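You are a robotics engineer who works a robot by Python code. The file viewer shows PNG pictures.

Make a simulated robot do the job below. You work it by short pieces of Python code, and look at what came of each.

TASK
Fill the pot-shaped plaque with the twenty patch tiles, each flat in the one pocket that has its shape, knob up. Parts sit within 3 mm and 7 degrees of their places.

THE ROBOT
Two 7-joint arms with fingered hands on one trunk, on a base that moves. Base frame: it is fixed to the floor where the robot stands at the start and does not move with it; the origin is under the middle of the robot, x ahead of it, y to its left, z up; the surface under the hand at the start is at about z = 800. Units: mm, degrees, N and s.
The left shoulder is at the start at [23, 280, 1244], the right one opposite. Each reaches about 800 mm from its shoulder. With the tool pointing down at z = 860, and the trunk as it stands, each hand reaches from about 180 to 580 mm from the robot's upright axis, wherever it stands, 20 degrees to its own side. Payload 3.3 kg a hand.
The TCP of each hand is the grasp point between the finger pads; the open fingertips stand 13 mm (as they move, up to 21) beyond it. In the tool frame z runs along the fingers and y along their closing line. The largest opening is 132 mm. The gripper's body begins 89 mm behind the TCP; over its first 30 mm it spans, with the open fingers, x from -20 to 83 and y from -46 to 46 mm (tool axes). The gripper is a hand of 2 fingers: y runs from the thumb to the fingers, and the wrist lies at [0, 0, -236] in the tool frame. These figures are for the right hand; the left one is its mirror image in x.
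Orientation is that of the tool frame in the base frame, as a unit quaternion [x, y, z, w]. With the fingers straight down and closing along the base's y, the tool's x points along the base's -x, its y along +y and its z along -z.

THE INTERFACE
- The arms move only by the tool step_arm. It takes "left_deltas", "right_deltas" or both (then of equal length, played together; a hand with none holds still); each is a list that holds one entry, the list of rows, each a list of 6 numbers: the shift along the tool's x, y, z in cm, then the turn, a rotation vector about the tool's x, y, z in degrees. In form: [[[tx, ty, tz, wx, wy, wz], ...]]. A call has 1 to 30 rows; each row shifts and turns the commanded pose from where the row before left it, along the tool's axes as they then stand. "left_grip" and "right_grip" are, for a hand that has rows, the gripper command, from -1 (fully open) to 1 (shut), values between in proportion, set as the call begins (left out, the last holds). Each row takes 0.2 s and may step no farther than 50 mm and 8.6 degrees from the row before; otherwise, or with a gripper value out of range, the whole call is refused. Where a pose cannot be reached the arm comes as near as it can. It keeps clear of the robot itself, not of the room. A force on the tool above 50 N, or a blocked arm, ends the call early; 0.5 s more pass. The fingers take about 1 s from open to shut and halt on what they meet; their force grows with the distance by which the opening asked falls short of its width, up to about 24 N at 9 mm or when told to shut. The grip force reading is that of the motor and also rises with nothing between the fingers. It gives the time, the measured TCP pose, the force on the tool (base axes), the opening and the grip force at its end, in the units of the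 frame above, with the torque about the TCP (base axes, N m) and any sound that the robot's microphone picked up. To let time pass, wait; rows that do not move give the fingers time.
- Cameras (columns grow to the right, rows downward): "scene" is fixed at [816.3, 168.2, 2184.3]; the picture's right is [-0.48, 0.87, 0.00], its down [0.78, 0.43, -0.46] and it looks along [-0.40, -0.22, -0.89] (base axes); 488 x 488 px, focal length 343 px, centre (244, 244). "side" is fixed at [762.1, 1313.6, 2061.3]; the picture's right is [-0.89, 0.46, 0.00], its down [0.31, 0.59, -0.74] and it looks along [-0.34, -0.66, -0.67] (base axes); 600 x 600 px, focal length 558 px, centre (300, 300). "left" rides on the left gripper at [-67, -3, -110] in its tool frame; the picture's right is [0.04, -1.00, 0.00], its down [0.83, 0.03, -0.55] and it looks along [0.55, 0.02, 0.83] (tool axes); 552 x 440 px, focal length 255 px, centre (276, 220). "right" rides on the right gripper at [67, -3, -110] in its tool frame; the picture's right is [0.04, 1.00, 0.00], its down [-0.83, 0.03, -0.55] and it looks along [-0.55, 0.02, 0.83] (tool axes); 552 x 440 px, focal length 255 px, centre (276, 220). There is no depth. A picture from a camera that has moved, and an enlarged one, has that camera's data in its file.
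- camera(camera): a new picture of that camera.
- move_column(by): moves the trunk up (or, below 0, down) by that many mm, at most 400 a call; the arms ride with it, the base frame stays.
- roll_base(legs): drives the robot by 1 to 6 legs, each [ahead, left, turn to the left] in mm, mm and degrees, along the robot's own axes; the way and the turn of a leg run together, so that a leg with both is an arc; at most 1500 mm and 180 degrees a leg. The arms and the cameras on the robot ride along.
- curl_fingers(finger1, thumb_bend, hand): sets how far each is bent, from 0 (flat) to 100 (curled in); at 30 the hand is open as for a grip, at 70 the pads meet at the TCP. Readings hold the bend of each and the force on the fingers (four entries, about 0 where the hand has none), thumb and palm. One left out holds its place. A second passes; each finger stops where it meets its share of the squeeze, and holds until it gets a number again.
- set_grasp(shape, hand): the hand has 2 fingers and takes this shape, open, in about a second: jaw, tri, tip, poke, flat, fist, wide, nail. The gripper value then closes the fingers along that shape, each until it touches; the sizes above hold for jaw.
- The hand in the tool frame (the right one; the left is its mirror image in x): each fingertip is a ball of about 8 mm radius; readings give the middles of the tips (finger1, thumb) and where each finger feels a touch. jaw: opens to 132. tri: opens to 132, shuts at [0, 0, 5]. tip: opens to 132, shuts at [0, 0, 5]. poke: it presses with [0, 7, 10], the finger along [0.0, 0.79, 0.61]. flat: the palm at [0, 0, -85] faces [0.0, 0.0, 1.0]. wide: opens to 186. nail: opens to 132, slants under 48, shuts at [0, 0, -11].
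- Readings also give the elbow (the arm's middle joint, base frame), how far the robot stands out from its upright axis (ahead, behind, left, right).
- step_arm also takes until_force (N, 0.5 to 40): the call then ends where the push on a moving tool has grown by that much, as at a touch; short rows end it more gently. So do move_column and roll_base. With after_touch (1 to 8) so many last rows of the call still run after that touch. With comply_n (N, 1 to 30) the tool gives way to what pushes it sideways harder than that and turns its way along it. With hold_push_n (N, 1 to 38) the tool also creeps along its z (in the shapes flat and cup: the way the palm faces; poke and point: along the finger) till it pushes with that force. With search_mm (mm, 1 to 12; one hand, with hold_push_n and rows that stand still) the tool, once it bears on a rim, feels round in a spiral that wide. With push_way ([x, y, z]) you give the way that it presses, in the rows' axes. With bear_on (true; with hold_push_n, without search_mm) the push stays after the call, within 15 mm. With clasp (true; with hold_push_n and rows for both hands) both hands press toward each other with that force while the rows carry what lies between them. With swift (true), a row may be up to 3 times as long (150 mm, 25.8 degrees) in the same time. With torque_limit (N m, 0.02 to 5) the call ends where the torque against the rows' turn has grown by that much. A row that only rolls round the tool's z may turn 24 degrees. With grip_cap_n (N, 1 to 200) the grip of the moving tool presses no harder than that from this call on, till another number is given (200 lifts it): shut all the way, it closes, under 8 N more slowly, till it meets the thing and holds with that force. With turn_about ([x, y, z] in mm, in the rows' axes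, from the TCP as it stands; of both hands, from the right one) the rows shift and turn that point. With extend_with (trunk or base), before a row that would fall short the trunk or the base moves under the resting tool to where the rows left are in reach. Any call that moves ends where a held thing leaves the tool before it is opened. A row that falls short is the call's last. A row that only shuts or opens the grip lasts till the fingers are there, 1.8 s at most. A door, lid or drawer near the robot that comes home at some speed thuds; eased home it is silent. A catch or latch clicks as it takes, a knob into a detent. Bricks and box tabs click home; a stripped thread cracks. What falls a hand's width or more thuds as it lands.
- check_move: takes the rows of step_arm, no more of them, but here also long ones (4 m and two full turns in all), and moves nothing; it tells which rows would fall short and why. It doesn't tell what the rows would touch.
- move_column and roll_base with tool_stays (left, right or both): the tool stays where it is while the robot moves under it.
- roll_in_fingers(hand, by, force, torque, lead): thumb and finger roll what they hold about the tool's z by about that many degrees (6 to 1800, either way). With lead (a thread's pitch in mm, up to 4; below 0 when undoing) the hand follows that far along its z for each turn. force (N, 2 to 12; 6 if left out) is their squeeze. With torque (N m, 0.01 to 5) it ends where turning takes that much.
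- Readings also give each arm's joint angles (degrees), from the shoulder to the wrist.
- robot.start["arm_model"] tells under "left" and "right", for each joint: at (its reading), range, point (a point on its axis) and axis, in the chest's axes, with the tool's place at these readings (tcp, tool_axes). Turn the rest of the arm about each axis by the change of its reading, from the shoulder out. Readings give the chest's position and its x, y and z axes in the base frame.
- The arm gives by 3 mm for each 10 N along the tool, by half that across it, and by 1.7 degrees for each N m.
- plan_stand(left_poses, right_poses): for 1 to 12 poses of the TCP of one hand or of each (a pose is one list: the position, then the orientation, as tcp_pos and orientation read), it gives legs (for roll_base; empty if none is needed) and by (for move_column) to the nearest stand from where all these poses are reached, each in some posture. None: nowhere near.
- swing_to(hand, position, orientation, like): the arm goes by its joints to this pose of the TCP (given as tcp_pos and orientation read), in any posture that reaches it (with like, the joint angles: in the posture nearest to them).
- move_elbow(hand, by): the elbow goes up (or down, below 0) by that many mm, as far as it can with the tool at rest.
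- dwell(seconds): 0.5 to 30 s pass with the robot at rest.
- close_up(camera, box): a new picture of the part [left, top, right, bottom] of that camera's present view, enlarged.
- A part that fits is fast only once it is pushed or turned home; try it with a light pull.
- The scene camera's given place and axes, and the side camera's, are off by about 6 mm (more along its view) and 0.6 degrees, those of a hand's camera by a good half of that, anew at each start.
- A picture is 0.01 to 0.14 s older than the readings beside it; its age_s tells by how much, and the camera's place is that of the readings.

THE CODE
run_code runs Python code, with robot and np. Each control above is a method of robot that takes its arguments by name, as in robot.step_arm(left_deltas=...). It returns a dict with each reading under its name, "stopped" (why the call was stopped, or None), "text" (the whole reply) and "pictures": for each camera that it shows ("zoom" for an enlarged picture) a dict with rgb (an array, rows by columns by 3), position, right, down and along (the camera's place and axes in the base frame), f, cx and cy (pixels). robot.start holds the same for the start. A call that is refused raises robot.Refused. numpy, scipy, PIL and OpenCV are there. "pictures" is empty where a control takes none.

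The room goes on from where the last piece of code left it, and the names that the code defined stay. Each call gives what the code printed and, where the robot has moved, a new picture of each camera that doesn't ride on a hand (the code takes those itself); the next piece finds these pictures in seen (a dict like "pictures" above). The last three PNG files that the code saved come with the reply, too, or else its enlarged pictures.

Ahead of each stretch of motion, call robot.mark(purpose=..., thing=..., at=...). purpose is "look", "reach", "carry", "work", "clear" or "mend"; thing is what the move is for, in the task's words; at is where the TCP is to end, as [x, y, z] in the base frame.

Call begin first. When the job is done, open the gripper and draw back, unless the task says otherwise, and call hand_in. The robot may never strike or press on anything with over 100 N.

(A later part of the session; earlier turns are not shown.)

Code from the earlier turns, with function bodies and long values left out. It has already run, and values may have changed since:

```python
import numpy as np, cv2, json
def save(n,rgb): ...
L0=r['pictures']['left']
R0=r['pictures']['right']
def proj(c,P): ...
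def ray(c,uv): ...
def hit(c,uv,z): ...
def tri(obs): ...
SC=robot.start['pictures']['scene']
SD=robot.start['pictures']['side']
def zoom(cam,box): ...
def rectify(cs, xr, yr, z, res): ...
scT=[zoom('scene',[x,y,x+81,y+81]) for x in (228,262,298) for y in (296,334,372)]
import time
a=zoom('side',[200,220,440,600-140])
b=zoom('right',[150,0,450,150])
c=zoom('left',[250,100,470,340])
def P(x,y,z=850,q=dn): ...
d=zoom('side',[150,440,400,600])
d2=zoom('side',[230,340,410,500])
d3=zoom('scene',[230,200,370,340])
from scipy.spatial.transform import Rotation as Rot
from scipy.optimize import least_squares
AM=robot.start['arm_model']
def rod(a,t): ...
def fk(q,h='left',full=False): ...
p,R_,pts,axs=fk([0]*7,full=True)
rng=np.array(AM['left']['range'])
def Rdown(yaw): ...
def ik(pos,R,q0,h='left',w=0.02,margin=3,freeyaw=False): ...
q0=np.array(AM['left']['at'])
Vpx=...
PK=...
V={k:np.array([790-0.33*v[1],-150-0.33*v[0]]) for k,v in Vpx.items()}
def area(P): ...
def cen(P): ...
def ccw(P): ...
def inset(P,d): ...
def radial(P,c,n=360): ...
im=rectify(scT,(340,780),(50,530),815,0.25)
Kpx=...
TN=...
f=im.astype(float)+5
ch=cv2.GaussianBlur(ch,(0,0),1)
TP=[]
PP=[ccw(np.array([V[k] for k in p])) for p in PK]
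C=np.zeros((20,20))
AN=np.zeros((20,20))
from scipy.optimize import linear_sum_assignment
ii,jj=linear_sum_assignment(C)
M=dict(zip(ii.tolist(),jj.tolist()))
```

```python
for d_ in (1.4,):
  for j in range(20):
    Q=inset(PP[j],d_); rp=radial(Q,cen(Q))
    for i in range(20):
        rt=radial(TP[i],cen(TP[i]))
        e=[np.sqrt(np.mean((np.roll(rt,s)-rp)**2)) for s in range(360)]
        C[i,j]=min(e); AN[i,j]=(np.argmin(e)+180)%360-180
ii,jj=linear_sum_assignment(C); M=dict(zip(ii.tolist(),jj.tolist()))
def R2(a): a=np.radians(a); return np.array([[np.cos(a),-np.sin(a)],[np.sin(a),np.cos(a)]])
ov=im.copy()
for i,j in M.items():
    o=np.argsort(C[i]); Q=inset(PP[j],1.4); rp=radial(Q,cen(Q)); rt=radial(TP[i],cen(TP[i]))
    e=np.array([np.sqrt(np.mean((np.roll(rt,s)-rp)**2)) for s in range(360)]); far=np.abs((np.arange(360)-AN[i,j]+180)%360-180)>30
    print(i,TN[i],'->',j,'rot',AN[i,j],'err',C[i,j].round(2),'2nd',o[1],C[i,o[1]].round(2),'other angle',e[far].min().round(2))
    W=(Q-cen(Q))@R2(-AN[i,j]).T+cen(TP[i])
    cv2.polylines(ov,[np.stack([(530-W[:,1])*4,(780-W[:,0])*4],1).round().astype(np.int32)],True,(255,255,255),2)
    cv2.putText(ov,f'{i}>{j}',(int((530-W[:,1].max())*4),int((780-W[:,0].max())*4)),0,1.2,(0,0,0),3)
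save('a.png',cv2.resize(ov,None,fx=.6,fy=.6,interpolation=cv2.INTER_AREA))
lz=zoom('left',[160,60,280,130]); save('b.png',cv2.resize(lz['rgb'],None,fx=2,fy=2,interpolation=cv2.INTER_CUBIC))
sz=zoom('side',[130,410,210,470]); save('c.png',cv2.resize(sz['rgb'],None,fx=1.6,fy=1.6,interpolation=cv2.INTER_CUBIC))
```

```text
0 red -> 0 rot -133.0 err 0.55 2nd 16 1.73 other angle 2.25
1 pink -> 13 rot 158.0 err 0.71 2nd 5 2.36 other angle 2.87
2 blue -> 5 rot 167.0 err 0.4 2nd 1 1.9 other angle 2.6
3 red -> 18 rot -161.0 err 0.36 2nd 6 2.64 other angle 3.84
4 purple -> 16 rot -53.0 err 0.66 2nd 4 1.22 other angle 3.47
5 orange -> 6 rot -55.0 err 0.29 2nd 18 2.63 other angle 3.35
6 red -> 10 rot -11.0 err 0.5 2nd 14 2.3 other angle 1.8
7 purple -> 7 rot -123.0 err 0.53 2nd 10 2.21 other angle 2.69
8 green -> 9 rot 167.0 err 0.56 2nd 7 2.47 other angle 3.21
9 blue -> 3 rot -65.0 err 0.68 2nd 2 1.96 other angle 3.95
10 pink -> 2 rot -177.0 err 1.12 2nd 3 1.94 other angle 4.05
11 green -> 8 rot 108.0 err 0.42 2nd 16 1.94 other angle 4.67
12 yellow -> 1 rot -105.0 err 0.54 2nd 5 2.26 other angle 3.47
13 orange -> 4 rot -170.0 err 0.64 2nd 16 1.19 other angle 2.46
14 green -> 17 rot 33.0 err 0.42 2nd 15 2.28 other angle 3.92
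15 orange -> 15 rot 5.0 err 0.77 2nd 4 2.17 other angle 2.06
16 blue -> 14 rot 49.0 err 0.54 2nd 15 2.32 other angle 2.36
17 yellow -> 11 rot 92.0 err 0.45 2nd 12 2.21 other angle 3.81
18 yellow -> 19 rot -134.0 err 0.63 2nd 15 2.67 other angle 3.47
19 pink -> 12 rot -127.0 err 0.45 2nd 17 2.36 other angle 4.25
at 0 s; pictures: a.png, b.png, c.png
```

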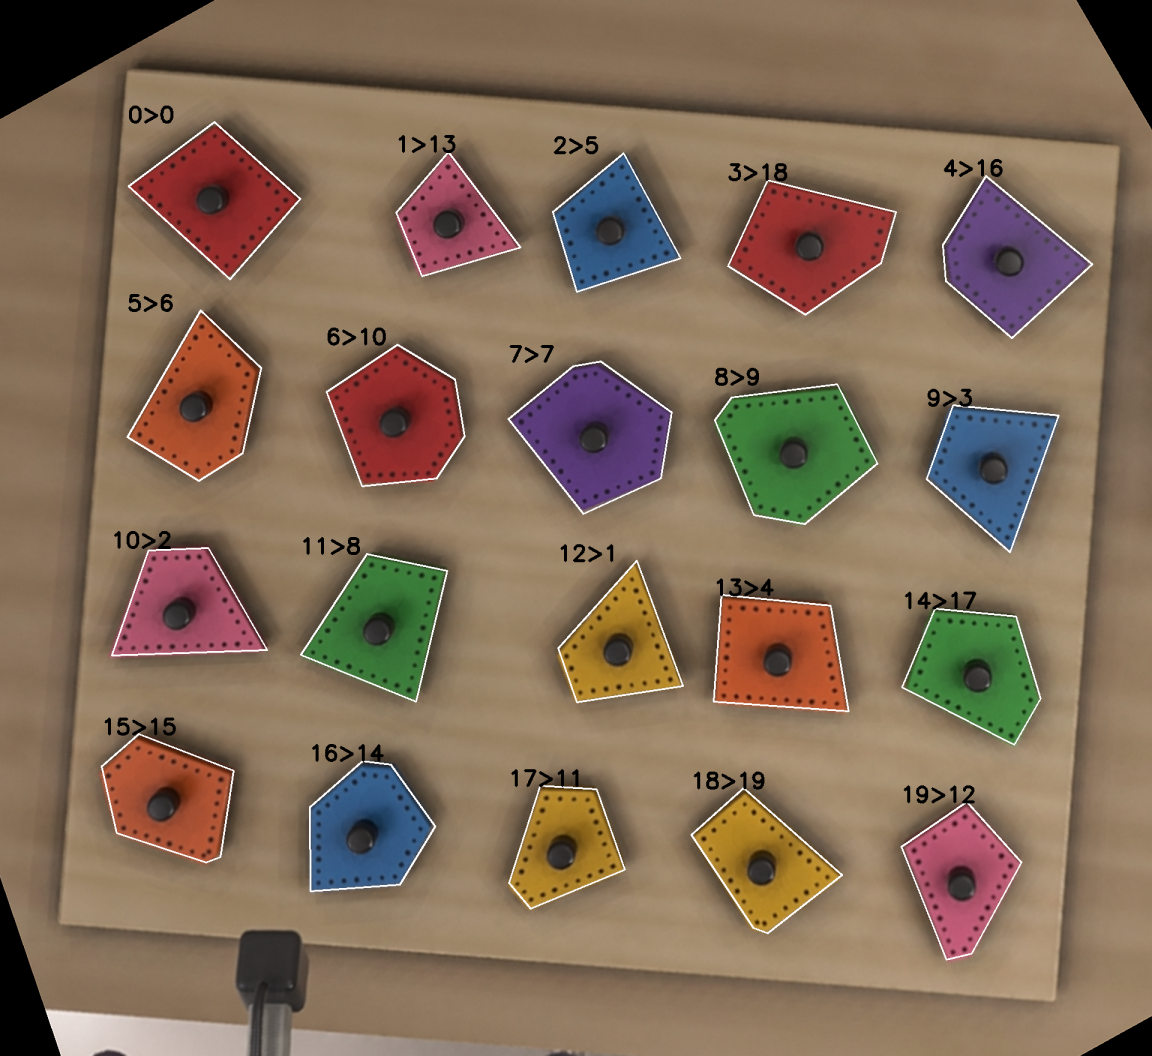

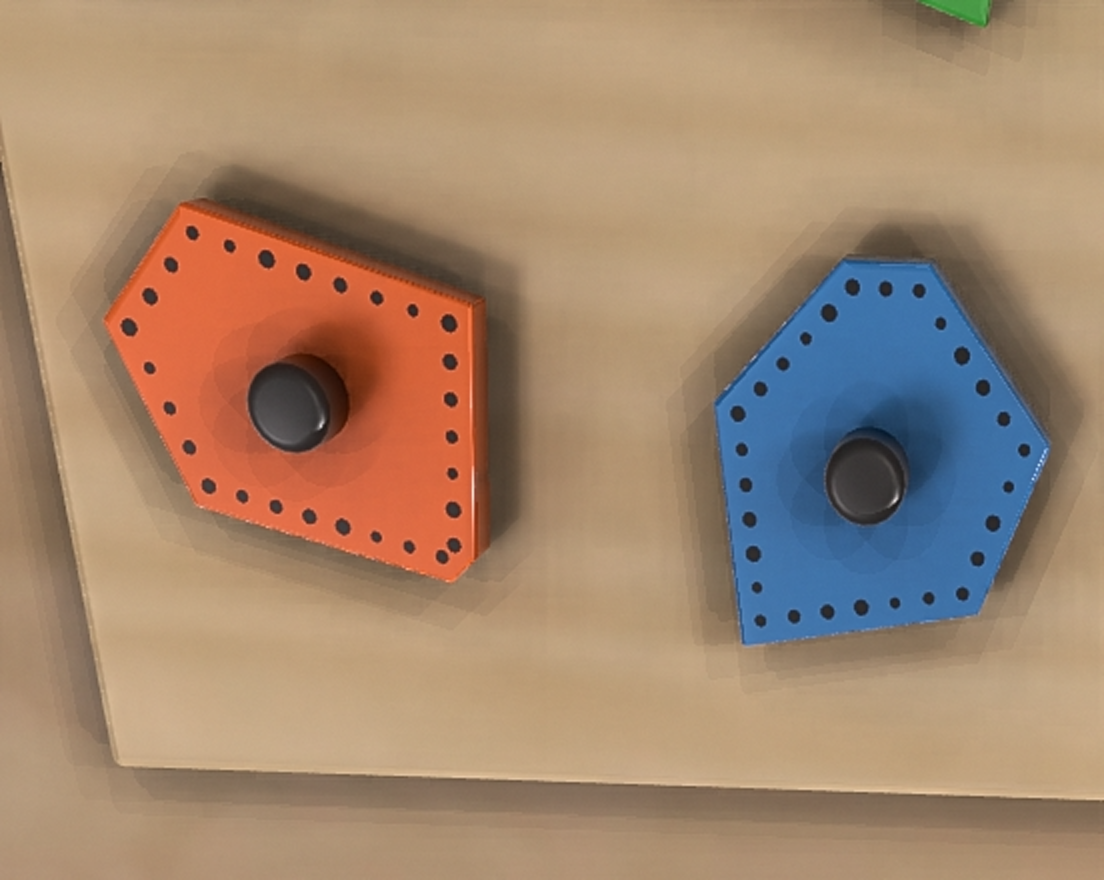

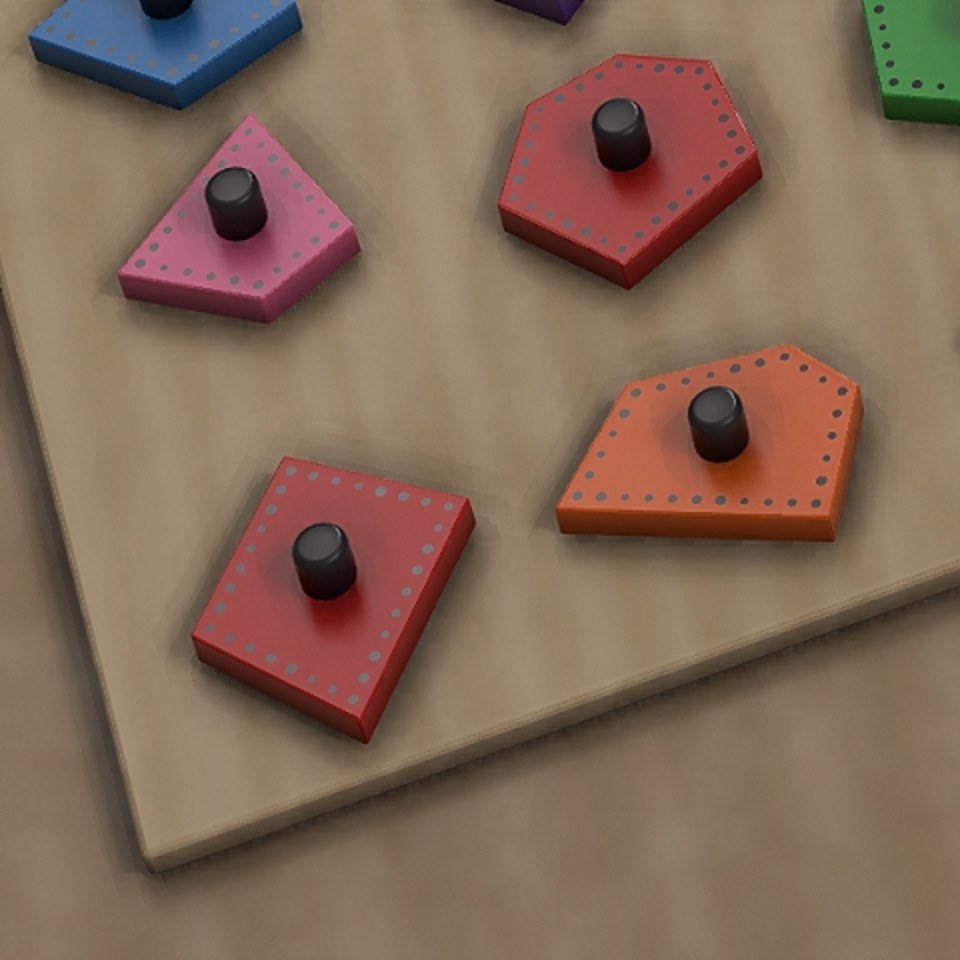

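```python
def T4(p,R):
    T=np.eye(4); T[:3,:3]=R; T[:3,3]=p; return T
def Tread(r,h='left'): return T4(np.array(r[h+'_tcp_pos'],float),Rot.from_quat(r[h+'_orientation']).as_matrix())
def rows_from(T0,Ts):
    rows=[];T=T0
    for Tn in Ts:
        D=np.linalg.inv(T)@Tn
        rows.append([float(x) for x in np.r_[D[:3,3]/10,Rot.from_matrix(D[:3,:3]).as_rotvec(degrees=True)]]); T=Tn
    return rows
T0=Tread(robot.start)
def cp(r,az,z,yaw): return T4(np.array([23+r*np.cos(np.radians(az)),280+r*np.sin(np.radians(az)),z]),Rdown(yaw))
for z in (880,950,1020):
  for r_ in (300,450,520):
    Ts=[cp(r_,az,z,az+30) for az in range(10,161,10)]
    t=time.time(); r=robot.check_move(left_deltas=[rows_from(T0,Ts)]); print(z,r_,round(time.time()-t,1),r['text'])
print(r.keys())
```

```text
880 300 1.4 left hand would fall short: row 14, 15, 16 (row 14: joint 2, 3 at its end (1 is at the shoulder); short by 36.0 mm and 7.0 degrees; another posture of the arm reaches the last pose; with extend_with the robot looks for a place from which the rows are in reach)
left fingertips at the last pose, as now bent (base frame): [[-247.0, 309.0, 874.0], [-273.0, 456.0, 874.0]]
880 450 1.3 left hand would fall short: row 14, 15, 16 (row 14: joint 2, 3 at its end (1 is at the shoulder); short by 38.0 mm and 5.0 degrees; another posture of the arm reaches the last pose; with extend_with the robot looks for a place from which the rows are in reach)
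left fingertips at the last pose, as now bent (base frame): [[-388.0, 361.0, 874.0], [-414.0, 508.0, 873.0]]
880 520 1.1 left hand would fall short: row 12, 13, 14, 15, 16 (row 12: joint 3 at its end (1 is at the shoulder); short by 5.0 mm and 0.0 degrees; no clear posture reaches the last pose from here; it does with the base -71.0 mm ahead and 71.0 to the left; it does with the tool turned by [-3.0, 15.0, 0.0] degrees about the base axes; with extend_with the robot looks for a place from which the rows are in reach)
left fingertips at the last pose, as now bent (base frame): [[-453.0, 385.0, 873.0], [-479.0, 531.0, 873.0]]
950 300 0.5 left hand would fall short: row 5, 6, 7, 8, 9, 10, 11, 12, 13, 14, 15, 16 (row 5: joint 3, 5 at its end (1 is at the shoulder); short by 53.0 mm and 10.0 degrees; another posture of the arm reaches the last pose; with extend_with the robot looks for a place from which the rows are in reach)
left fingertips at the last pose, as now bent (base frame): [[-247.0, 309.0, 944.0], [-273.0, 456.0, 944.0]]
950 450 0.6 left hand would fall short: row 6, 7, 8, 9, 10, 11, 12, 13, 14, 15, 16 (row 6: joint 3, 5 at its end (1 is at the shoulder); short by 11.0 mm and 1.0 degrees; another posture of the arm reaches the last pose; with extend_with the robot looks for a place from which the rows are in reach)
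left fingertips at the last pose, as now bent (base frame): [[-388.0, 361.0, 944.0], [-414.0, 508.0, 943.0]]
950 520 1.3 left hand would fall short: row 3, 4, 5, 6, 7, 8, 9, 15, 16 (row 3: joint 3 at its end (1 is at the shoulder); short by 9.0 mm and 1.0 degrees; no clear posture reaches the last pose from here; it does with the base -71.0 mm ahead and 71.0 to the left; it does with the tool turned by [15.0, 3.0, 0.0] degrees about the base axes; with extend_with the robot looks for a place from which the rows are in reach)
left fingertips at the last pose, as now bent (base frame): [[-453.0, 385.0, 943.0], [-479.0, 531.0, 943.0]]
1020 300 0.6 left hand would fall short: row 4, 5, 6, 7, 8, 9, 10, 11, 12, 13, 14, 15, 16 (row 4: joint 3, 5 at its end (1 is at the shoulder); short by 34.0 mm and 6.0 degrees; another posture of the arm reaches the last pose; with extend_with the robot looks for a place from which the rows are in reach)
left fingertips at the last pose, as now bent (base frame): [[-247.0, 309.0, 1014.0], [-273.0, 456.0, 1014.0]]
1020 450 0.5 left hand would fall short: row 5, 6, 7, 8, 9, 10, 11, 12, 13, 14, 15, 16 (row 5: joint 3, 5 at its end (1 is at the shoulder); short by 30.0 mm and 4.0 degrees; another posture of the arm reaches the last pose; with extend_with the robot looks for a place from which the rows are in reach)
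left fingertips at the last pose, as now bent (base frame): [[-388.0, 361.0, 1014.0], [-414.0, 508.0, 1013.0]]
1020 520 0.8 left hand would fall short: row 1, 2, 3, 4, 5, 6, 7, 8, 9, 10, 11, 12, 13, 14, 15, 16 (row 1: joint 3 at its end (1 is at the shoulder); short by 13.0 mm and 4.0 degrees; no clear posture reaches the last pose from here; it does with the base -71.0 mm ahead and 71.0 to the left; it does with the tool turned by [-12.0, 9.0, 0.0] degrees about the base axes; with extend_with the robot looks for a place from which the rows are in reach)
left fingertips at the last pose, as now bent (base frame): [[-453.0, 385.0, 1013.0], [-479.0, 531.0, 1013.0]]
dict_keys(['stopped', 'text', 'left hand would fall short', 'left fingertips at the last pose, as now bent (base frame)', 'pictures'])
at 0 s; pictures: scene, side
```

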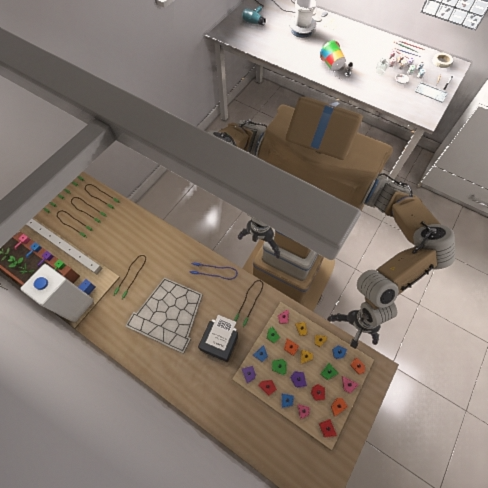

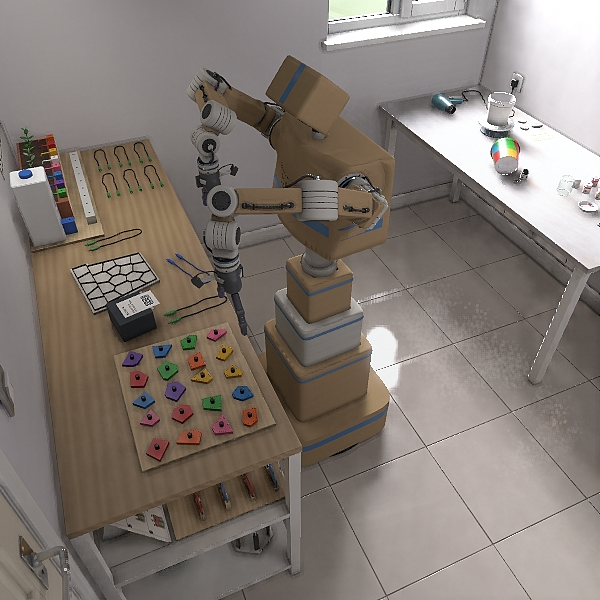

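```python
mL=AM['left']; AX=np.array(mL['axis'],float); AX/=np.linalg.norm(AX,axis=1)[:,None]; PT=np.array(mL['point'],float); AT=np.array(mL['at'])
def fkv(Q):
    N=len(Q); R=np.tile(np.eye(3),(N,1,1)); t=np.zeros((N,3)); pts=[];axs=[]
    for i in range(7):
        a=AX[i];p=PT[i]; pts.append(R@p+t); axs.append(R@a)
        Ri=Rot.from_rotvec(np.radians(Q[:,i]-AT[i])[:,None]*a).as_matrix(); ti=p-Ri@p
        t=np.einsum('nij,nj->ni',R,ti)+t; R=R@Ri
    return R@np.array(mL['tcp'])+t, R@np.array(mL['tool_axes']).T, np.stack(pts,1), np.stack(axs,1)
# sample the first four joints, solve the wrist for tool down, keep margins
rs=np.random.default_rng(0); N=3000000
Q=np.zeros((N,7)); Q[:,0]=rs.uniform(-66,170,N); Q[:,1]=rs.uniform(-23,147,N); Q[:,2]=rs.uniform(-147,20,N); Q[:,3]=rs.uniform(2,144,N)
outs=[]
for k in range(0,N,500000):
    q=Q[k:k+500000]; p,Rr,pts,axs=fkv(q)
    ex=axs[:,4]; ey=-axs[:,5]; ez=np.cross(ex,ey); dwn=np.array([0.0186*-1,0,-1.0]); dwn/=np.linalg.norm(dwn)
    dx,dy,dz=ex@dwn,ey@dwn,ez@dwn
    q[:,5]=np.degrees(np.arcsin(np.clip(dx,-1,1))); q[:,4]=np.degrees(np.arctan2(dy,-dz))
    p,Rr,pts,axs=fkv(q)
    mg=np.minimum(q[:,:6]-rng[:6,0],rng[:6,1]-q[:,:6]).min(1)
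    ok=(mg>0)&(Rr[:,2,2]<-0.999)
    outs.append(np.c_[p,mg,q][ok])
S=np.vstack(outs); print(S.shape)
rr=np.hypot(S[:,0]-15,S[:,1]-279); az=np.degrees(np.arctan2(S[:,1]-279,S[:,0]-15))
for zc in (-440,-400,-360,-320,-280):
  for br in ('b',):
    print('z',zc,br,'   r:',list(range(180,561,30)))
    k0=(np.abs(S[:,2]-zc)<10)&(S[:,5]<88)
    for a_ in range(-20,161,10):
        k=k0&(np.abs(az-a_)<3); r1=rr[k]; m1=S[k,3]
        print('%4d'%a_,' '.join('%3d'%(m1[np.abs(r1-x)<8].max() if (np.abs(r1-x)<8).any() else -1) for x in range(180,561,30)))
```

```text
(1405019, 11)
z -440 b    r: [180, 210, 240, 270, 300, 330, 360, 390, 420, 450, 480, 510, 540]
 -20  12  17  23  23  24  24  24  24  23  21  17  12  -1
 -10  13  18  20  23  24  25  24  23  24  24  21  20  -1
   0  14  17  23  22  24  24  23  25  25  24  28  27  -1
  10  13  19  22  22  23  24  26  25  25  24  25  27  -1
  20  13  18  23  24  26  24  26  26  26  24  27  28  -1
  30  14  17  22  25  26  25  25  25  25  25  25  28  -1
  40  13  19  24  26  26  26  27  27  27  27  24  14  -1
  50  14  19  26  29  29  27  28  27  28  27  26   5  -1
  60  13  13  16  12  21  26  28  30  30  30  30  13  -1
  70  -1  -1  -1  -1  -1  -1  -1  16  33  34  32  20  -1
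  80  -1  -1  -1  -1  -1  -1  -1  -1  -1  33  45  27  -1
  90  -1  -1  -1  -1  -1  -1  -1  -1  -1  -1  35  39  -1
 100  -1  -1  -1  -1  -1  -1  -1  -1  -1  -1  42  28  -1
 110  -1  -1  -1  -1  -1  -1  -1  -1  -1  35  26  14  -1
 120  -1  -1  -1  -1  -1  -1  -1  30  27  22  14   8  -1
 130  13  16  24  28  27  26  24  19  16  14   9   4  -1
 140  13  18  22  23  18  18  16  14  10   9   6   1  -1
 150  13  15  16  17  13  11   8   9   7   5   4  -1  -1
 160   9  11  12   9   7   6   6   5   3   4   1  -1  -1
z -400 b    r: [180, 210, 240, 270, 300, 330, 360, 390, 420, 450, 480, 510, 540]
 -20   6  12  17  23  23  24  23  23  19  22  17  13   2
 -10   6  12  18  21  24  24  23  24  23  22  19  19  12
   0   6  12  18  18  22  22  23  23  23  19  19  16  -1
  10   6  11  17  20  21  22  21  21  21  21  21  15   7
  20   6  11  16  21  21  20  21  22  21  23  20  24   7
  30   6  12  18  21  21  21  22  22  21  21  21  26   5
  40   6  12  17  20  20  20  20  22  22  19  21  15  12
  50   6  12  16  15  18  19  20  20  21  21  22  11  -1
  60  -1  -1  -1  -1  -1  -1   9  20  21  21  23  15  -1
  70  -1  -1  -1  -1  -1  -1  -1  -1  15  22  23  21   2
  80  -1  -1  -1  -1  -1  -1  -1  -1  -1  -1  27  32  15
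  90  -1  -1  -1  -1  -1  -1  -1  -1  -1  -1  14  33  27
 100  -1  -1  -1  -1  -1  -1  -1  -1  -1  -1  27  30  18
 110  -1  -1  -1  -1  -1  -1  -1  -1  -1  14  19   9  10
 120  -1  -1  -1  -1  -1  -1  -1  -1  19  16   9   4   4
 130  -1  -1  -1  -1  -1  14  14  14  11   7   4   0  -1
 140   5  11  14  13  12  10   7   7   6   3   2  -1  -1
 150   3   8   7   5   6   5   3   3   1  -1   1  -1  -1
 160   3   1   4   3   2   2  -1   0  -1  -1  -1  -1  -1
z -360 b    r: [180, 210, 240, 270, 300, 330, 360, 390, 420, 450, 480, 510, 540]
 -20  -1   7  13  21  24  24  21  22  13  22  19  14   7
 -10  -1   4  14  19  22  21  23  22  22  21  18  15  11
   0  -1   6  14  18  21  14  17  22  21  21  19  12  14
  10   0   5  12  19  19  18  21  18  20  19  19  10  12
  20   0   6  13  17  18  19  19  18  19  19  18  18  10
  30   0   7  12  14  14  16  17  18  16  17  16  18  12
  40  -1   6  11  10  13  13  15  16  16  15  17  12  11
  50  -1  -1  -1   0   4   9  11  12  14  15  17  13  11
  60  -1  -1  -1  -1  -1  -1  -1   4  11  14  15  15   2
  70  -1  -1  -1  -1  -1  -1  -1  -1  -1  10  13  16  -1
  80  -1  -1  -1  -1  -1  -1  -1  -1  -1  -1  10  19   8
  90  -1  -1  -1  -1  -1  -1  -1  -1  -1  -1   1  23  23
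 100  -1  -1  -1  -1  -1  -1  -1  -1  -1  -1   1  14  15
 110  -1  -1  -1  -1  -1  -1  -1  -1  -1  -1  10   6   5
 120  -1  -1  -1  -1  -1  -1  -1  -1   7   7   2  -1  -1
 130  -1  -1  -1  -1  -1  -1   6   8   4   0  -1  -1  -1
 140  -1   5   6   6   6   3   3  -1  -1  -1  -1  -1  -1
 150  -1   1   0  -1   0  -1  -1  -1  -1  -1  -1  -1  -1
 160  -1  -1  -1  -1  -1  -1  -1  -1  -1  -1  -1  -1  -1
z -320 b    r: [180, 210, 240, 270, 300, 330, 360, 390, 420, 450, 480, 510, 540]
 -20  -1   1   8  15  22  24  24  23  23  21  18   9   3
 -10  -1   1   9  16  21  23  22  21  21  20  17  11   6
   0  -1   1   9  14  20  19  18  18  16  18  17  12   7
  10  -1   2   9  15  17  14  18  16  19  16  16  11   6
  20  -1   1   8  14  15   9  16  16  16  13  14   8   8
  30  -1   2   9  11  11  12  12  15  14  15  13   9   1
  40  -1   0   3   5   7   9   9  10  12  14  12   9   8
  50  -1  -1  -1  -1  -1  -1   2   7   9  11  12  10  12
  60  -1  -1  -1  -1  -1  -1  -1  -1   1   6   9   8   5
  70  -1  -1  -1  -1  -1  -1  -1  -1  -1  -1   5   9  -1
  80  -1  -1  -1  -1  -1  -1  -1  -1  -1  -1  -1  10   3
  90  -1  -1  -1  -1  -1  -1  -1  -1  -1  -1  -1  12  14
 100  -1  -1  -1  -1  -1  -1  -1  -1  -1  -1  -1   7  10
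 110  -1  -1  -1  -1  -1  -1  -1  -1  -1  -1   0   0   0
 120  -1  -1  -1  -1  -1  -1  -1  -1  -1  -1  -1  -1  -1
 130  -1  -1  -1  -1  -1  -1  -1  -1  -1  -1  -1  -1  -1
 140  -1  -1   0  -1  -1  -1  -1  -1  -1  -1  -1  -1  -1
 150  -1  -1  -1  -1  -1  -1  -1  -1  -1  -1  -1  -1  -1
 160  -1  -1  -1  -1  -1  -1  -1  -1  -1  -1  -1  -1  -1
z -280 b    r: [180, 210, 240, 270, 300, 330, 360, 390, 420, 450, 480, 510, 540]
 -20  -1  -1   5  13  21  23  17  23  23  21  17  12  -1
 -10  -1  -1   6  14  20  23  21  21  20  19  17  12  -1
   0  -1  -1   6  13  19  20  19  17  18  18  16  10   1
  10  -1  -1   6  13  16  16  16  16  14  14  14   8  -1
  20  -1  -1   6  12  13  12  13   7  15  13  13   8   1
  30  -1  -1   4   6   8   6   7  11  11  10  10   6  -1
  40  -1  -1  -1  -1  -1   0   5   5   7   9   8   3   0
  50  -1  -1  -1  -1  -1  -1  -1  -1   2   4   7   4   2
  60  -1  -1  -1  -1  -1  -1  -1  -1  -1  -1   4   2   2
  70  -1  -1  -1  -1  -1  -1  -1  -1  -1  -1  -1   4  -1
  80  -1  -1  -1  -1  -1  -1  -1  -1  -1  -1  -1   1  -1
  90  -1  -1  -1  -1  -1  -1  -1  -1  -1  -1  -1   1   5
 100  -1  -1  -1  -1  -1  -1  -1  -1  -1  -1  -1   2   3
 110  -1  -1  -1  -1  -1  -1  -1  -1  -1  -1  -1  -1  -1
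 120  -1  -1  -1  -1  -1  -1  -1  -1   0  -1  -1  -1  -1
 130  -1  -1  -1  -1  -1   3   1  -1  -1  -1  -1  -1  -1
 140  -1  -1   1  -1  -1  -1  -1  -1  -1  -1  -1  -1  -1
 150  -1  -1  -1  -1  -1  -1  -1  -1  -1  -1  -1  -1  -1
 160  -1  -1  -1  -1  -1  -1  -1  -1  -1  -1  -1  -1  -1
at 0 s; pictures: none, as the robot has not moved
```

```python
for zc in (-440,-400,-360,-320,-290):
    print('z',zc,'(a) J1>50 | (c) J1<50,J2>90   r:',list(range(180,561,30)))
    k0=(np.abs(S[:,2]-zc)<10)
    for a_ in range(-10,151,10):
        s=''
        for kb in ((S[:,4]>50),(S[:,4]<50)&(S[:,5]>90)):
            k=k0&kb&(np.abs(az-a_)<3); r1=rr[k]; m1=S[k,3]
            s+=' '.join('%2d'%(m1[np.abs(r1-x)<8].max() if (np.abs(r1-x)<8).any() else -1) for x in range(180,561,30))+' | '
        print('%4d'%a_,s)
pa=zoom('scene',[190,305,250,365]); pb=zoom('side',[95,278,175,358]); pc=zoom('right',[222,220,322,300])
save('a.png',pa['rgb']);save('b.png',pb['rgb']);save('c.png',pc['rgb'])
```

```text
J1>50 | (c) J1<50,J2>90   r: [180, 210, 240, 270, 300, 330, 360, 390, 420, 450, 480, 510, 540]
 -10 13 18 20 23 24 25 24 23 24 24 21 20 -1 | -1 -1 -1 -1 -1 -1 -1 -1 -1 -1 -1 -1 -1 | 
   0 14 17 23 22 24 24 23 25 25 24 28 27 -1 | -1 -1 -1 -1 -1 -1 -1 -1 -1 -1 -1 -1 -1 | 
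  10 13 19 22 22 23 24 26 25 25 24 25 27 -1 | -1 -1 -1 -1 -1 -1 -1 -1 -1 -1 -1 -1 -1 | 
  20 13 18 23 24 26 24 26 26 26 24 27 28 -1 | -1 -1 -1 -1 -1 -1 -1 -1 -1 -1 -1 -1 -1 | 
  30 14 17 22 25 26 25 25 25 25 25 23 25 -1 | -1 -1  0 -1 -1 -1 -1 -1 -1 -1 -1 -1 -1 | 
  40 13 18 24 26 26 26 27 27 27 27 24 14 -1 | -1  3  4  4  4  2  0 -1 -1 -1 -1 -1 -1 | 
  50 13 18 26 29 29 27 28 27 28 27 26  5 -1 | 10 16 23 27 20 13  5  3 -1 -1 -1 -1 -1 | 
  60 12 16 23 31 33 34 32 30 30 30 30 13 -1 | 13 18 24 31 37 43 39 21  4 -1 -1 -1 -1 | 
  70 11 18 23 29 37 38 37 37 36 33 32 20 -1 | 12 18 23 30 37 44 48 47 43 13 -1 -1 -1 | 
  80 13 18 23 29 35 38 38 43 42 38 38 27 -1 | 13 18 23 29 35 43 45 49 50 52 51 -1 -1 | 
  90 12 17 20 22 30 30 30 27 30 24 26  8 -1 | 12 16 23 28 36 41 42 43 47 51 53 -1 -1 | 
 100 10 15 17 18 19 21 21 21 21 18 19 14 -1 | 12 17 22 28 33 41 44 46 47 49 46 -1 -1 | 
 110  6  8 10 10 13 14 13 15 17 19 17 19 -1 | 12 17 23 29 33 42 41 41 39 22 -1 -1 -1 | 
 120  1  4  6  6  7  8  8  7  9 12 18 18 -1 | 13 17 22 28 35 38 35 25 -1 -1 -1 -1 -1 | 
 130 -1 -1 -1 -1  1 -1  0  2  1  5 14 14 -1 | 10 16 19 28 -1 -1 -1 -1 -1 -1 -1 -1 -1 | 
 140 -1 -1 -1 -1 -1 -1 -1 -1 -1  4 13 10 -1 | -1 -1 -1 -1 -1 -1 -1 -1 -1 -1 -1 -1 -1 | 
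 150 -1 -1 -1 -1 -1 -1 -1 -1 -1  3  6  2 -1 | -1 -1 -1 -1 -1 -1 -1 -1 -1 -1 -1 -1 -1 | 
z -400 (a) J1>50 | (c) J1<50,J2>90   r: [180, 210, 240, 270, 300, 330, 360, 390, 420, 450, 480, 510, 540]
 -10  6 12 18 21 24 24 23 24 23 22 19 19 12 | -1 -1 -1 -1 -1 -1 -1 -1 -1 -1 -1 -1 -1 | 
   0  6 12 18 18 22 22 23 23 23 19 19 16 -1 | -1 -1 -1 -1 -1 -1 -1 -1 -1 -1 -1 -1 -1 | 
  10  6 11 17 20 21 22 21 21 21 21 21 15  7 | -1 -1 -1 -1 -1 -1 -1 -1 -1 -1 -1 -1 -1 | 
  20  6 11 16 21 21 20 21 22 21 23 20 24  7 |  1  5  4  4  4  3  0  0 -1 -1 -1 -1 -1 | 
  30  6 12 18 21 21 21 22 22 21 21 21 26  5 |  4  9  8  9  9  7  5  4 -1 -1 -1 -1 -1 | 
  40  5 12 17 20 20 20 20 22 22 19 21 15 12 |  6 11 15 20 16 16 11  8  3 -1 -1 -1 -1 | 
  50  5 13 18 20 19 19 20 20 21 21 22 11 -1 |  6 13 19 25 30 34 23 18  9  3 -1 -1 -1 | 
  60  7 12 18 24 25 24 23 20 21 21 23 15 -1 |  6 12 18 24 32 38 41 40 30 12  2 -1 -1 | 
  70  6 12 18 25 31 32 29 29 27 24 23 21  2 |  6 11 17 23 31 39 43 44 45 44 20 -1 -1 | 
  80  6 11 17 24 30 35 35 39 37 32 33 32  9 |  6 11 17 24 30 37 39 41 44 46 49 19 -1 | 
  90  6 11 17 24 28 29 32 33 38 38 35 32 -1 |  6 11 17 23 29 33 35 37 39 44 49 49 -1 | 
 100  5 10 17 21 23 23 25 27 29 27 22 20 13 |  6 11 17 23 29 34 37 38 43 44 46 10 -1 | 
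 110  4 10 14 16 13 15 16 19 20 19 20 17 19 |  6 11 16 22 29 36 40 37 36 30 -1 -1 -1 | 
 120  5  7  8 11  9  9 11 11 11 13 17 21 17 |  5 11 17 23 31 35 31 28 20 -1 -1 -1 -1 | 
 130  1  1  1  1 -1  2  2  1  3  5  9 16 12 |  6 10 17 22 24 21 -1 -1 -1 -1 -1 -1 -1 | 
 140 -1 -1 -1 -1 -1 -1 -1 -1 -1 -1  8 13  8 | -1 -1 -1 -1 -1 -1 -1 -1 -1 -1 -1 -1 -1 | 
 150 -1 -1 -1 -1 -1 -1 -1 -1 -1 -1  4  4  1 | -1 -1 -1 -1 -1 -1 -1 -1 -1 -1 -1 -1 -1 | 
z -360 (a) J1>50 | (c) J1<50,J2>90   r: [180, 210, 240, 270, 300, 330, 360, 390, 420, 450, 480, 510, 540]
 -10 -1  4 14 19 22 21 23 22 22 21 18 15 11 | -1 -1 -1 -1 -1 -1 -1 -1 -1 -1 -1 -1 -1 | 
   0 -1  6 14 18 21 14 17 22 21 21 19 12 14 | -1 -1 -1 -1 -1 -1 -1 -1 -1 -1 -1 -1 -1 | 
  10  0  5 12 19 19 18 21 18 20 19 19 10 12 | -1 -1 -1 -1 -1 -1 -1 -1 -1 -1 -1 -1 -1 | 
  20  0  6 13 17 18 19 19 18 19 19 18 18 10 |  0  5 11 11  8  6  8  0 -1 -1 -1 -1 -1 | 
  30  0  7 12 14 14 16 17 18 16 17 16 18 12 |  0  6 13 17 19 16 14  7  5  1 -1 -1 -1 | 
  40 -1  6 11 10 13 13 15 16 16 15 17 12 11 |  0  6 13 19 24 27 19 18 12  7  2 -1 -1 | 
  50  0  6 10 12  9  9 11 12 14 15 17 13 11 |  0  6 13 20 27 34 35 31 21 17  4 -1 -1 | 
  60 -1  5 12 17 18 17 14 12 11 14 15 15  2 |  0  6 13 19 26 34 37 38 37 31 15  3 -1 | 
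  70  0  5 12 19 27 24 26 18 17 15 13 16 -1 |  0  6 12 19 27 34 36 39 39 41 39 14 -1 | 
  80 -1  6 12 19 25 26 27 28 29 24 20 19  8 |  0  6 12 19 25 31 34 36 39 41 44 41 12 | 
  90 -1  6 13 17 22 22 24 29 32 33 36 35 17 | -1  5 12 18 24 25 28 30 34 37 43 47 37 | 
 100 -1  5 11 15 13 15 18 21 25 30 33 28 13 |  0  5 12 18 25 30 31 35 36 40 44 30 -1 | 
 110  0  4  8  9  8  7 11 16 20 23 24 19 17 |  0  5 11 17 25 31 34 35 31 26 12 -1 -1 | 
 120 -1  2  0  0  0  1  5 11 12 14 16 19 16 |  0  5 12 19 26 29 25 21 16  9 -1 -1 -1 | 
 130 -1  1 -1 -1  1  0  3  3  2  6  8 18 17 | -1  5 12 19 20 14 10 -1 -1 -1 -1 -1 -1 | 
 140 -1 -1 -1 -1 -1 -1 -1 -1 -1 -1  0 12  9 | -1  1  8 -1 -1 -1 -1 -1 -1 -1 -1 -1 -1 | 
 150 -1 -1 -1 -1 -1 -1 -1 -1 -1 -1 -1  5  1 | -1 -1 -1 -1 -1 -1 -1 -1 -1 -1 -1 -1 -1 | 
z -320 (a) J1>50 | (c) J1<50,J2>90   r: [180, 210, 240, 270, 300, 330, 360, 390, 420, 450, 480, 510, 540]
 -10 -1  1  9 16 21 23 22 21 21 20 17 11  6 | -1 -1 -1 -1 -1 -1 -1 -1 -1 -1 -1 -1 -1 | 
   0 -1  1  9 14 20 19 18 18 16 18 17 12  7 | -1 -1 -1 -1 -1 -1 -1 -1 -1 -1 -1 -1 -1 | 
  10 -1  2  9 15 17 14 18 16 19 16 16 11  6 | -1  0  0  2 -1 -1 -1 -1 -1 -1 -1 -1 -1 | 
  20 -1  1  8 14 15  9 16 16 16 13 14  8  8 | -1  1  8 14 13 12  6  4  3  1 -1 -1 -1 | 
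  30 -1  2  9 11 11 12 12 15 14 15 13  9  1 | -1  2  9 15 22 23 19 16  9  8  3 -1 -1 | 
  40 -1  0  3  5  7  9  9 10 12 14 12  9  8 | -1  2  8 16 23 28 26 24 19 14  8  1 -1 | 
  50 -1  1  5  4  0  0  2  7  9 11 12 10 12 | -1  2  9 16 23 30 32 31 27 22 15  6 -1 | 
  60 -1  1  8 11  9  8  6  4  1  6  9  8  5 | -1  2  9 16 23 30 33 34 33 34 26 11 -1 | 
  70 -1  1  9 16 21 17 13 14 10  7  5  9 -1 | -1  1  8 16 23 30 31 32 35 36 37 28  8 | 
  80 -1  0  8 15 21 24 21 18 16 14 10 10  0 | -1  2  8 15 22 26 27 29 33 36 39 42 29 | 
  90 -1  1  8 13 15 18 21 21 26 27 23 17 14 | -1  1  8 15 16 18 21 25 28 32 38 43 41 | 
 100 -1  0  6  7  8 10 14 16 19 25 28 35 21 | -1  1  8 15 20 22 26 28 31 36 37 38 32 | 
 110 -1 -1 -1 -1 -1  4  5  9 13 18 24 26 11 | -1  1  7 15 22 29 29 31 28 23 23 17 -1 | 
 120 -1 -1 -1 -1 -1 -1 -1  2  6 12 16 20  9 | -1  1  7 15 21 22 21 17 13 12 15  1 -1 | 
 130 -1 -1 -1 -1 -1 -1  0 -1  0  4  7 14 12 | -1  0  7 12 13  7  3  4  5  5 -1 -1 -1 | 
 140 -1 -1  0 -1 -1 -1 -1 -1 -1 -1 -1  7  8 | -1 -1  1  1 -1 -1 -1 -1 -1 -1 -1 -1 -1 | 
 150 -1 -1 -1 -1 -1 -1 -1 -1 -1 -1 -1  6  4 | -1 -1 -1 -1 -1 -1 -1 -1 -1 -1 -1 -1 -1 | 
z -290 (a) J1>50 | (c) J1<50,J2>90   r: [180, 210, 240, 270, 300, 330, 360, 390, 420, 450, 480, 510, 540]
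 -10 -1  0  6 14 19 20 19 21 19 19 17 12 -1 | -1 -1 -1 -1 -1 -1 -1 -1 -1 -1 -1 -1 -1 | 
   0 -1 -1  6 14 19 20 19 14 18 19 15 12  4 | -1 -1 -1 -1 -1 -1 -1 -1 -1 -1 -1 -1 -1 | 
  10 -1 -1  6 13 16 17 14 16 16 14 14  9 -1 | -1  0 -1 -1 -1 -1 -1 -1 -1 -1 -1 -1 -1 | 
  20 -1 -1  7 13 13 12 13 11 15 14 13  8  3 | -1 -1  7 13  9  6 10  5 -1 -1 -1 -1 -1 | 
  30 -1 -1  4  6  7  9  9 11 11 12 12  9  5 | -1 -1  6 14 20 19 22 15 11  8  3 -1 -1 | 
  40 -1 -1 -1 -1  3  2  6  7  9  8 10  8  0 | -1 -1  6 14 21 27 26 25 23 15 10  5 -1 | 
  50 -1 -1 -1 -1 -1 -1 -1 -1  3  4  8  7  2 | -1  0  7 14 22 28 28 29 28 26 17 12 -1 | 
  60 -1 -1  4  7  5  1  0 -1 -1  0  5  5  2 | -1 -1  6 14 22 28 28 30 31 31 31 21  6 | 
  70 -1 -1  6 11 14 13  6  5  4 -1 -1  4 -1 | -1 -1  6 13 21 25 29 30 31 34 34 32 16 | 
  80 -1 -1  6 13 19 19 16 16 10  5  0  2 -1 | -1 -1  6 13 19 22 24 27 29 32 35 39 35 | 
  90 -1 -1  5  9 12 16 18 21 21 19 14  8  8 | -1 -1  6 11 13 13 17 21 24 29 34 39 41 | 
 100 -1 -1  2  3  2  6 10 14 17 22 23 27 26 | -1 -1  6 12 18 20 22 25 29 31 32 35 38 | 
 110 -1 -1 -1 -1 -1 -1  1  6  9 15 21 27 20 | -1 -1  6 13 20 27 27 26 25 22 24 27 18 | 
 120 -1 -1 -1 -1 -1 -1 -1  0  4  8 13 21  6 | -1 -1  5 13 18 21 16 14 12 14 13 12 -1 | 
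 130 -1 -1 -1 -1 -1  3  0 -1 -1  0  7 14  6 | -1 -1  5 10  8  6  4  3  2  5  2 -1 -1 | 
 140 -1 -1  3 -1 -1 -1 -1 -1 -1 -1 -1  9  7 | -1 -1 -1 -1 -1 -1 -1 -1 -1 -1 -1 -1 -1 | 
 150 -1 -1 -1 -1 -1 -1 -1 -1 -1 -1 -1  6 -1 | -1 -1 -1 -1 -1 -1 -1 -1 -1 -1 -1 -1 -1 |
at 0 s; pictures: a.png, b.png, c.png
```

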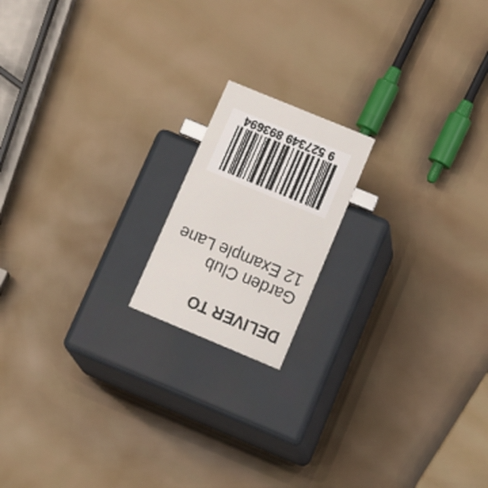

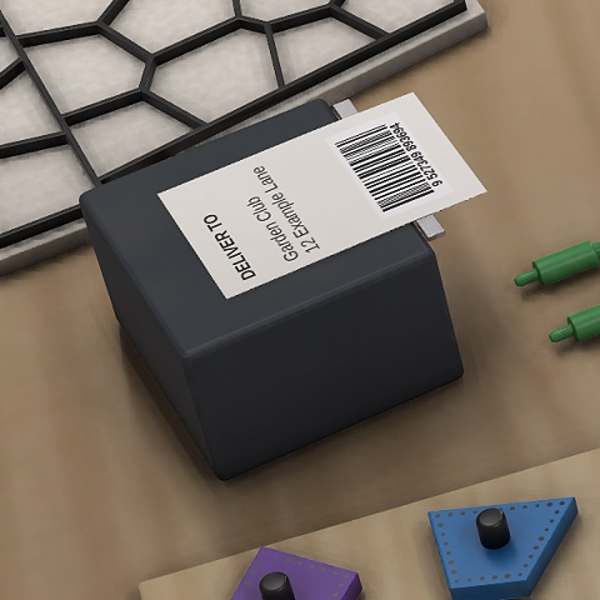

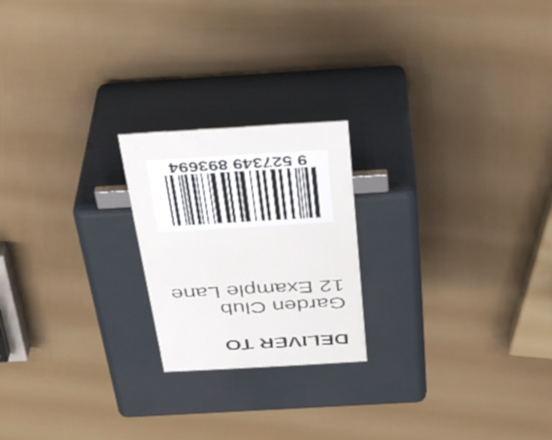

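```python
from scipy.spatial import cKDTree
from scipy import ndimage as ndi
def campose(c):
    R=np.stack([c['right'],c['down'],c['along']],1); U,_,Vt=np.linalg.svd(R); return T4(c['position'],U@Vt)
def withpose(c,T):
    d=dict(c); d['position']=T[:3,3].copy(); d['right']=T[:3,0].copy(); d['down']=T[:3,1].copy(); d['along']=T[:3,2].copy(); return d
def se3(v): return T4(np.array(v[:3],float),Rot.from_rotvec(np.array(v[3:6],float),degrees=True).as_matrix())
def unse3(T): return np.r_[T[:3,3],Rot.from_matrix(T[:3,:3]).as_rotvec(degrees=True)]
def tr(T,P): return np.asarray(P)@T[:3,:3].T+T[:3,3]
def nproj(T,P):
    d=(np.asarray(P)-T[:3,3])@T[:3,:3]; return d[...,:2]/d[...,2:3]
def nhit(T,n,z):
    d=np.c_[n,np.ones(len(n))]@T[:3,:3].T; return T[:3,3]+d*((z-T[2,3])/d[:,2])[:,None]
def warp(cs,Tc,Tp,xr,yr,res):
    # plane z=0 of frame Tp; rows: -x, cols: -y
    xs=np.arange(xr[1],xr[0],-res); ys=np.arange(yr[1],yr[0],-res)
    X,Y=np.meshgrid(xs,ys,indexing='ij'); n=nproj(Tc,tr(Tp,np.stack([X,Y,0*X],-1)))
    out=np.zeros(X.shape+(3,),np.uint8); best=np.zeros(X.shape)
    for c in cs:
        u=c['cx']+c['f']*n[...,0]-.5; v=c['cy']+c['f']*n[...,1]-.5; h,w=c['rgb'].shape[:2]
        m=np.minimum(np.minimum(u,w-1-u),np.minimum(v,h-1-v)); m=np.where(m>2,m+c['f'],0)
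        k=m>best
        if not k.any(): continue
        im=cv2.remap(np.asarray(c['rgb']),u.astype(np.float32),v.astype(np.float32),cv2.INTER_CUBIC)
        out[k]=im[k]; best[k]=m[k]
    return out
def finddots(cs,Tc,Tp,c0,half=42,res=0.14,dbg=False):
    xr=(c0[0]-half,c0[0]+half); yr=(c0[1]-half,c0[1]+half)
    im=warp(cs,Tc,Tp,xr,yr,res); g=cv2.GaussianBlur(im,(0,0),0.8)
    med=cv2.medianBlur(g,int(4.0/res)|1).astype(np.float32); d=np.linalg.norm(g.astype(np.float32)-med,axis=2)
    sat=(med.max(2)-med.min(2))/(med.max(2)+1)
    ds=cv2.GaussianBlur(d,(0,0),0.3/res)
    pk=(ds==ndi.maximum_filter(ds,int(1.3/res)|1))&(ds>14)
    out=[]; w=int(1.6/res); yy,xx=np.mgrid[-w:w+1,-w:w+1]; rad=np.hypot(xx,yy)*res
    for v,u in zip(*np.nonzero(pk)):
        if min(u,v)<w or u>=d.shape[1]-w or v>=d.shape[0]-w: continue
        p=d[v-w:v+w+1,u-w:u+w+1]; top=np.median(p[rad<0.3]); l,_=ndi.label(p>0.5*top); 
        if l[w,w]==0: continue
        m=l==l[w,w]; A=m.sum()*res*res
        if A<0.5 or A>4.2 or (rad[m].max()>1.5): continue
        cx,cy=xx[m].mean(),yy[m].mean(); ev=np.linalg.eigvalsh(np.cov(xx[m],yy[m]))
        if ev[0]<0.55*ev[1]: continue
        cd=g[v,u].astype(float); cm=med[v,u]
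        if (cd.max()-cd.min())>0.8*(cm.max()-cm.min()) or cm.max()-cm.min()<25: continue
        mm=ndi.binary_dilation(m,iterations=1); wt=np.clip(p/top,0,1)*mm
        cx,cy=(xx*wt).sum()/wt.sum(),(yy*wt).sum()/wt.sum()
        out.append([xr[1]-(v+cy)*res,yr[1]-(u+cx)*res,np.sqrt(A/np.pi)])
    out=np.array(out).reshape(-1,3)
    if dbg:
        for x,y,r in out: cv2.circle(im,(int(round((yr[1]-y)/res)),int(round((xr[1]-x)/res))),int(1.5/res),(255,255,255),1)
        return out,im
    return out
def plane(z): return T4([0,0,z],np.eye(3))
Tsc=campose(SC); Tsd=campose(SD); TL0=campose(L0); TR0=campose(R0)
D0=[];ims=[]
for i in range(20):
    c0=cen(TP[i]); o,im_=finddots(scT,Tsc,plane(815),c0,dbg=True)
    k=[cv2.pointPolygonTest(TP[i].astype(np.float32),(float(x),float(y)),True) for x,y,_ in o]; k=np.array(k)
    o=o[(k>1.2)&(k<7)]; D0.append(o); ims.append(cv2.resize(im_,(300,300),interpolation=cv2.INTER_AREA))
print([len(d) for d in D0])
save('a.png',np.vstack([np.hstack(ims[r*5:r*5+5]) for r in range(4)]))
```

```text
[31, 24, 26, 31, 29, 29, 31, 33, 33, 30, 30, 30, 27, 30, 29, 28, 28, 25, 28, 28]
at 0 s; pictures: a.png
```

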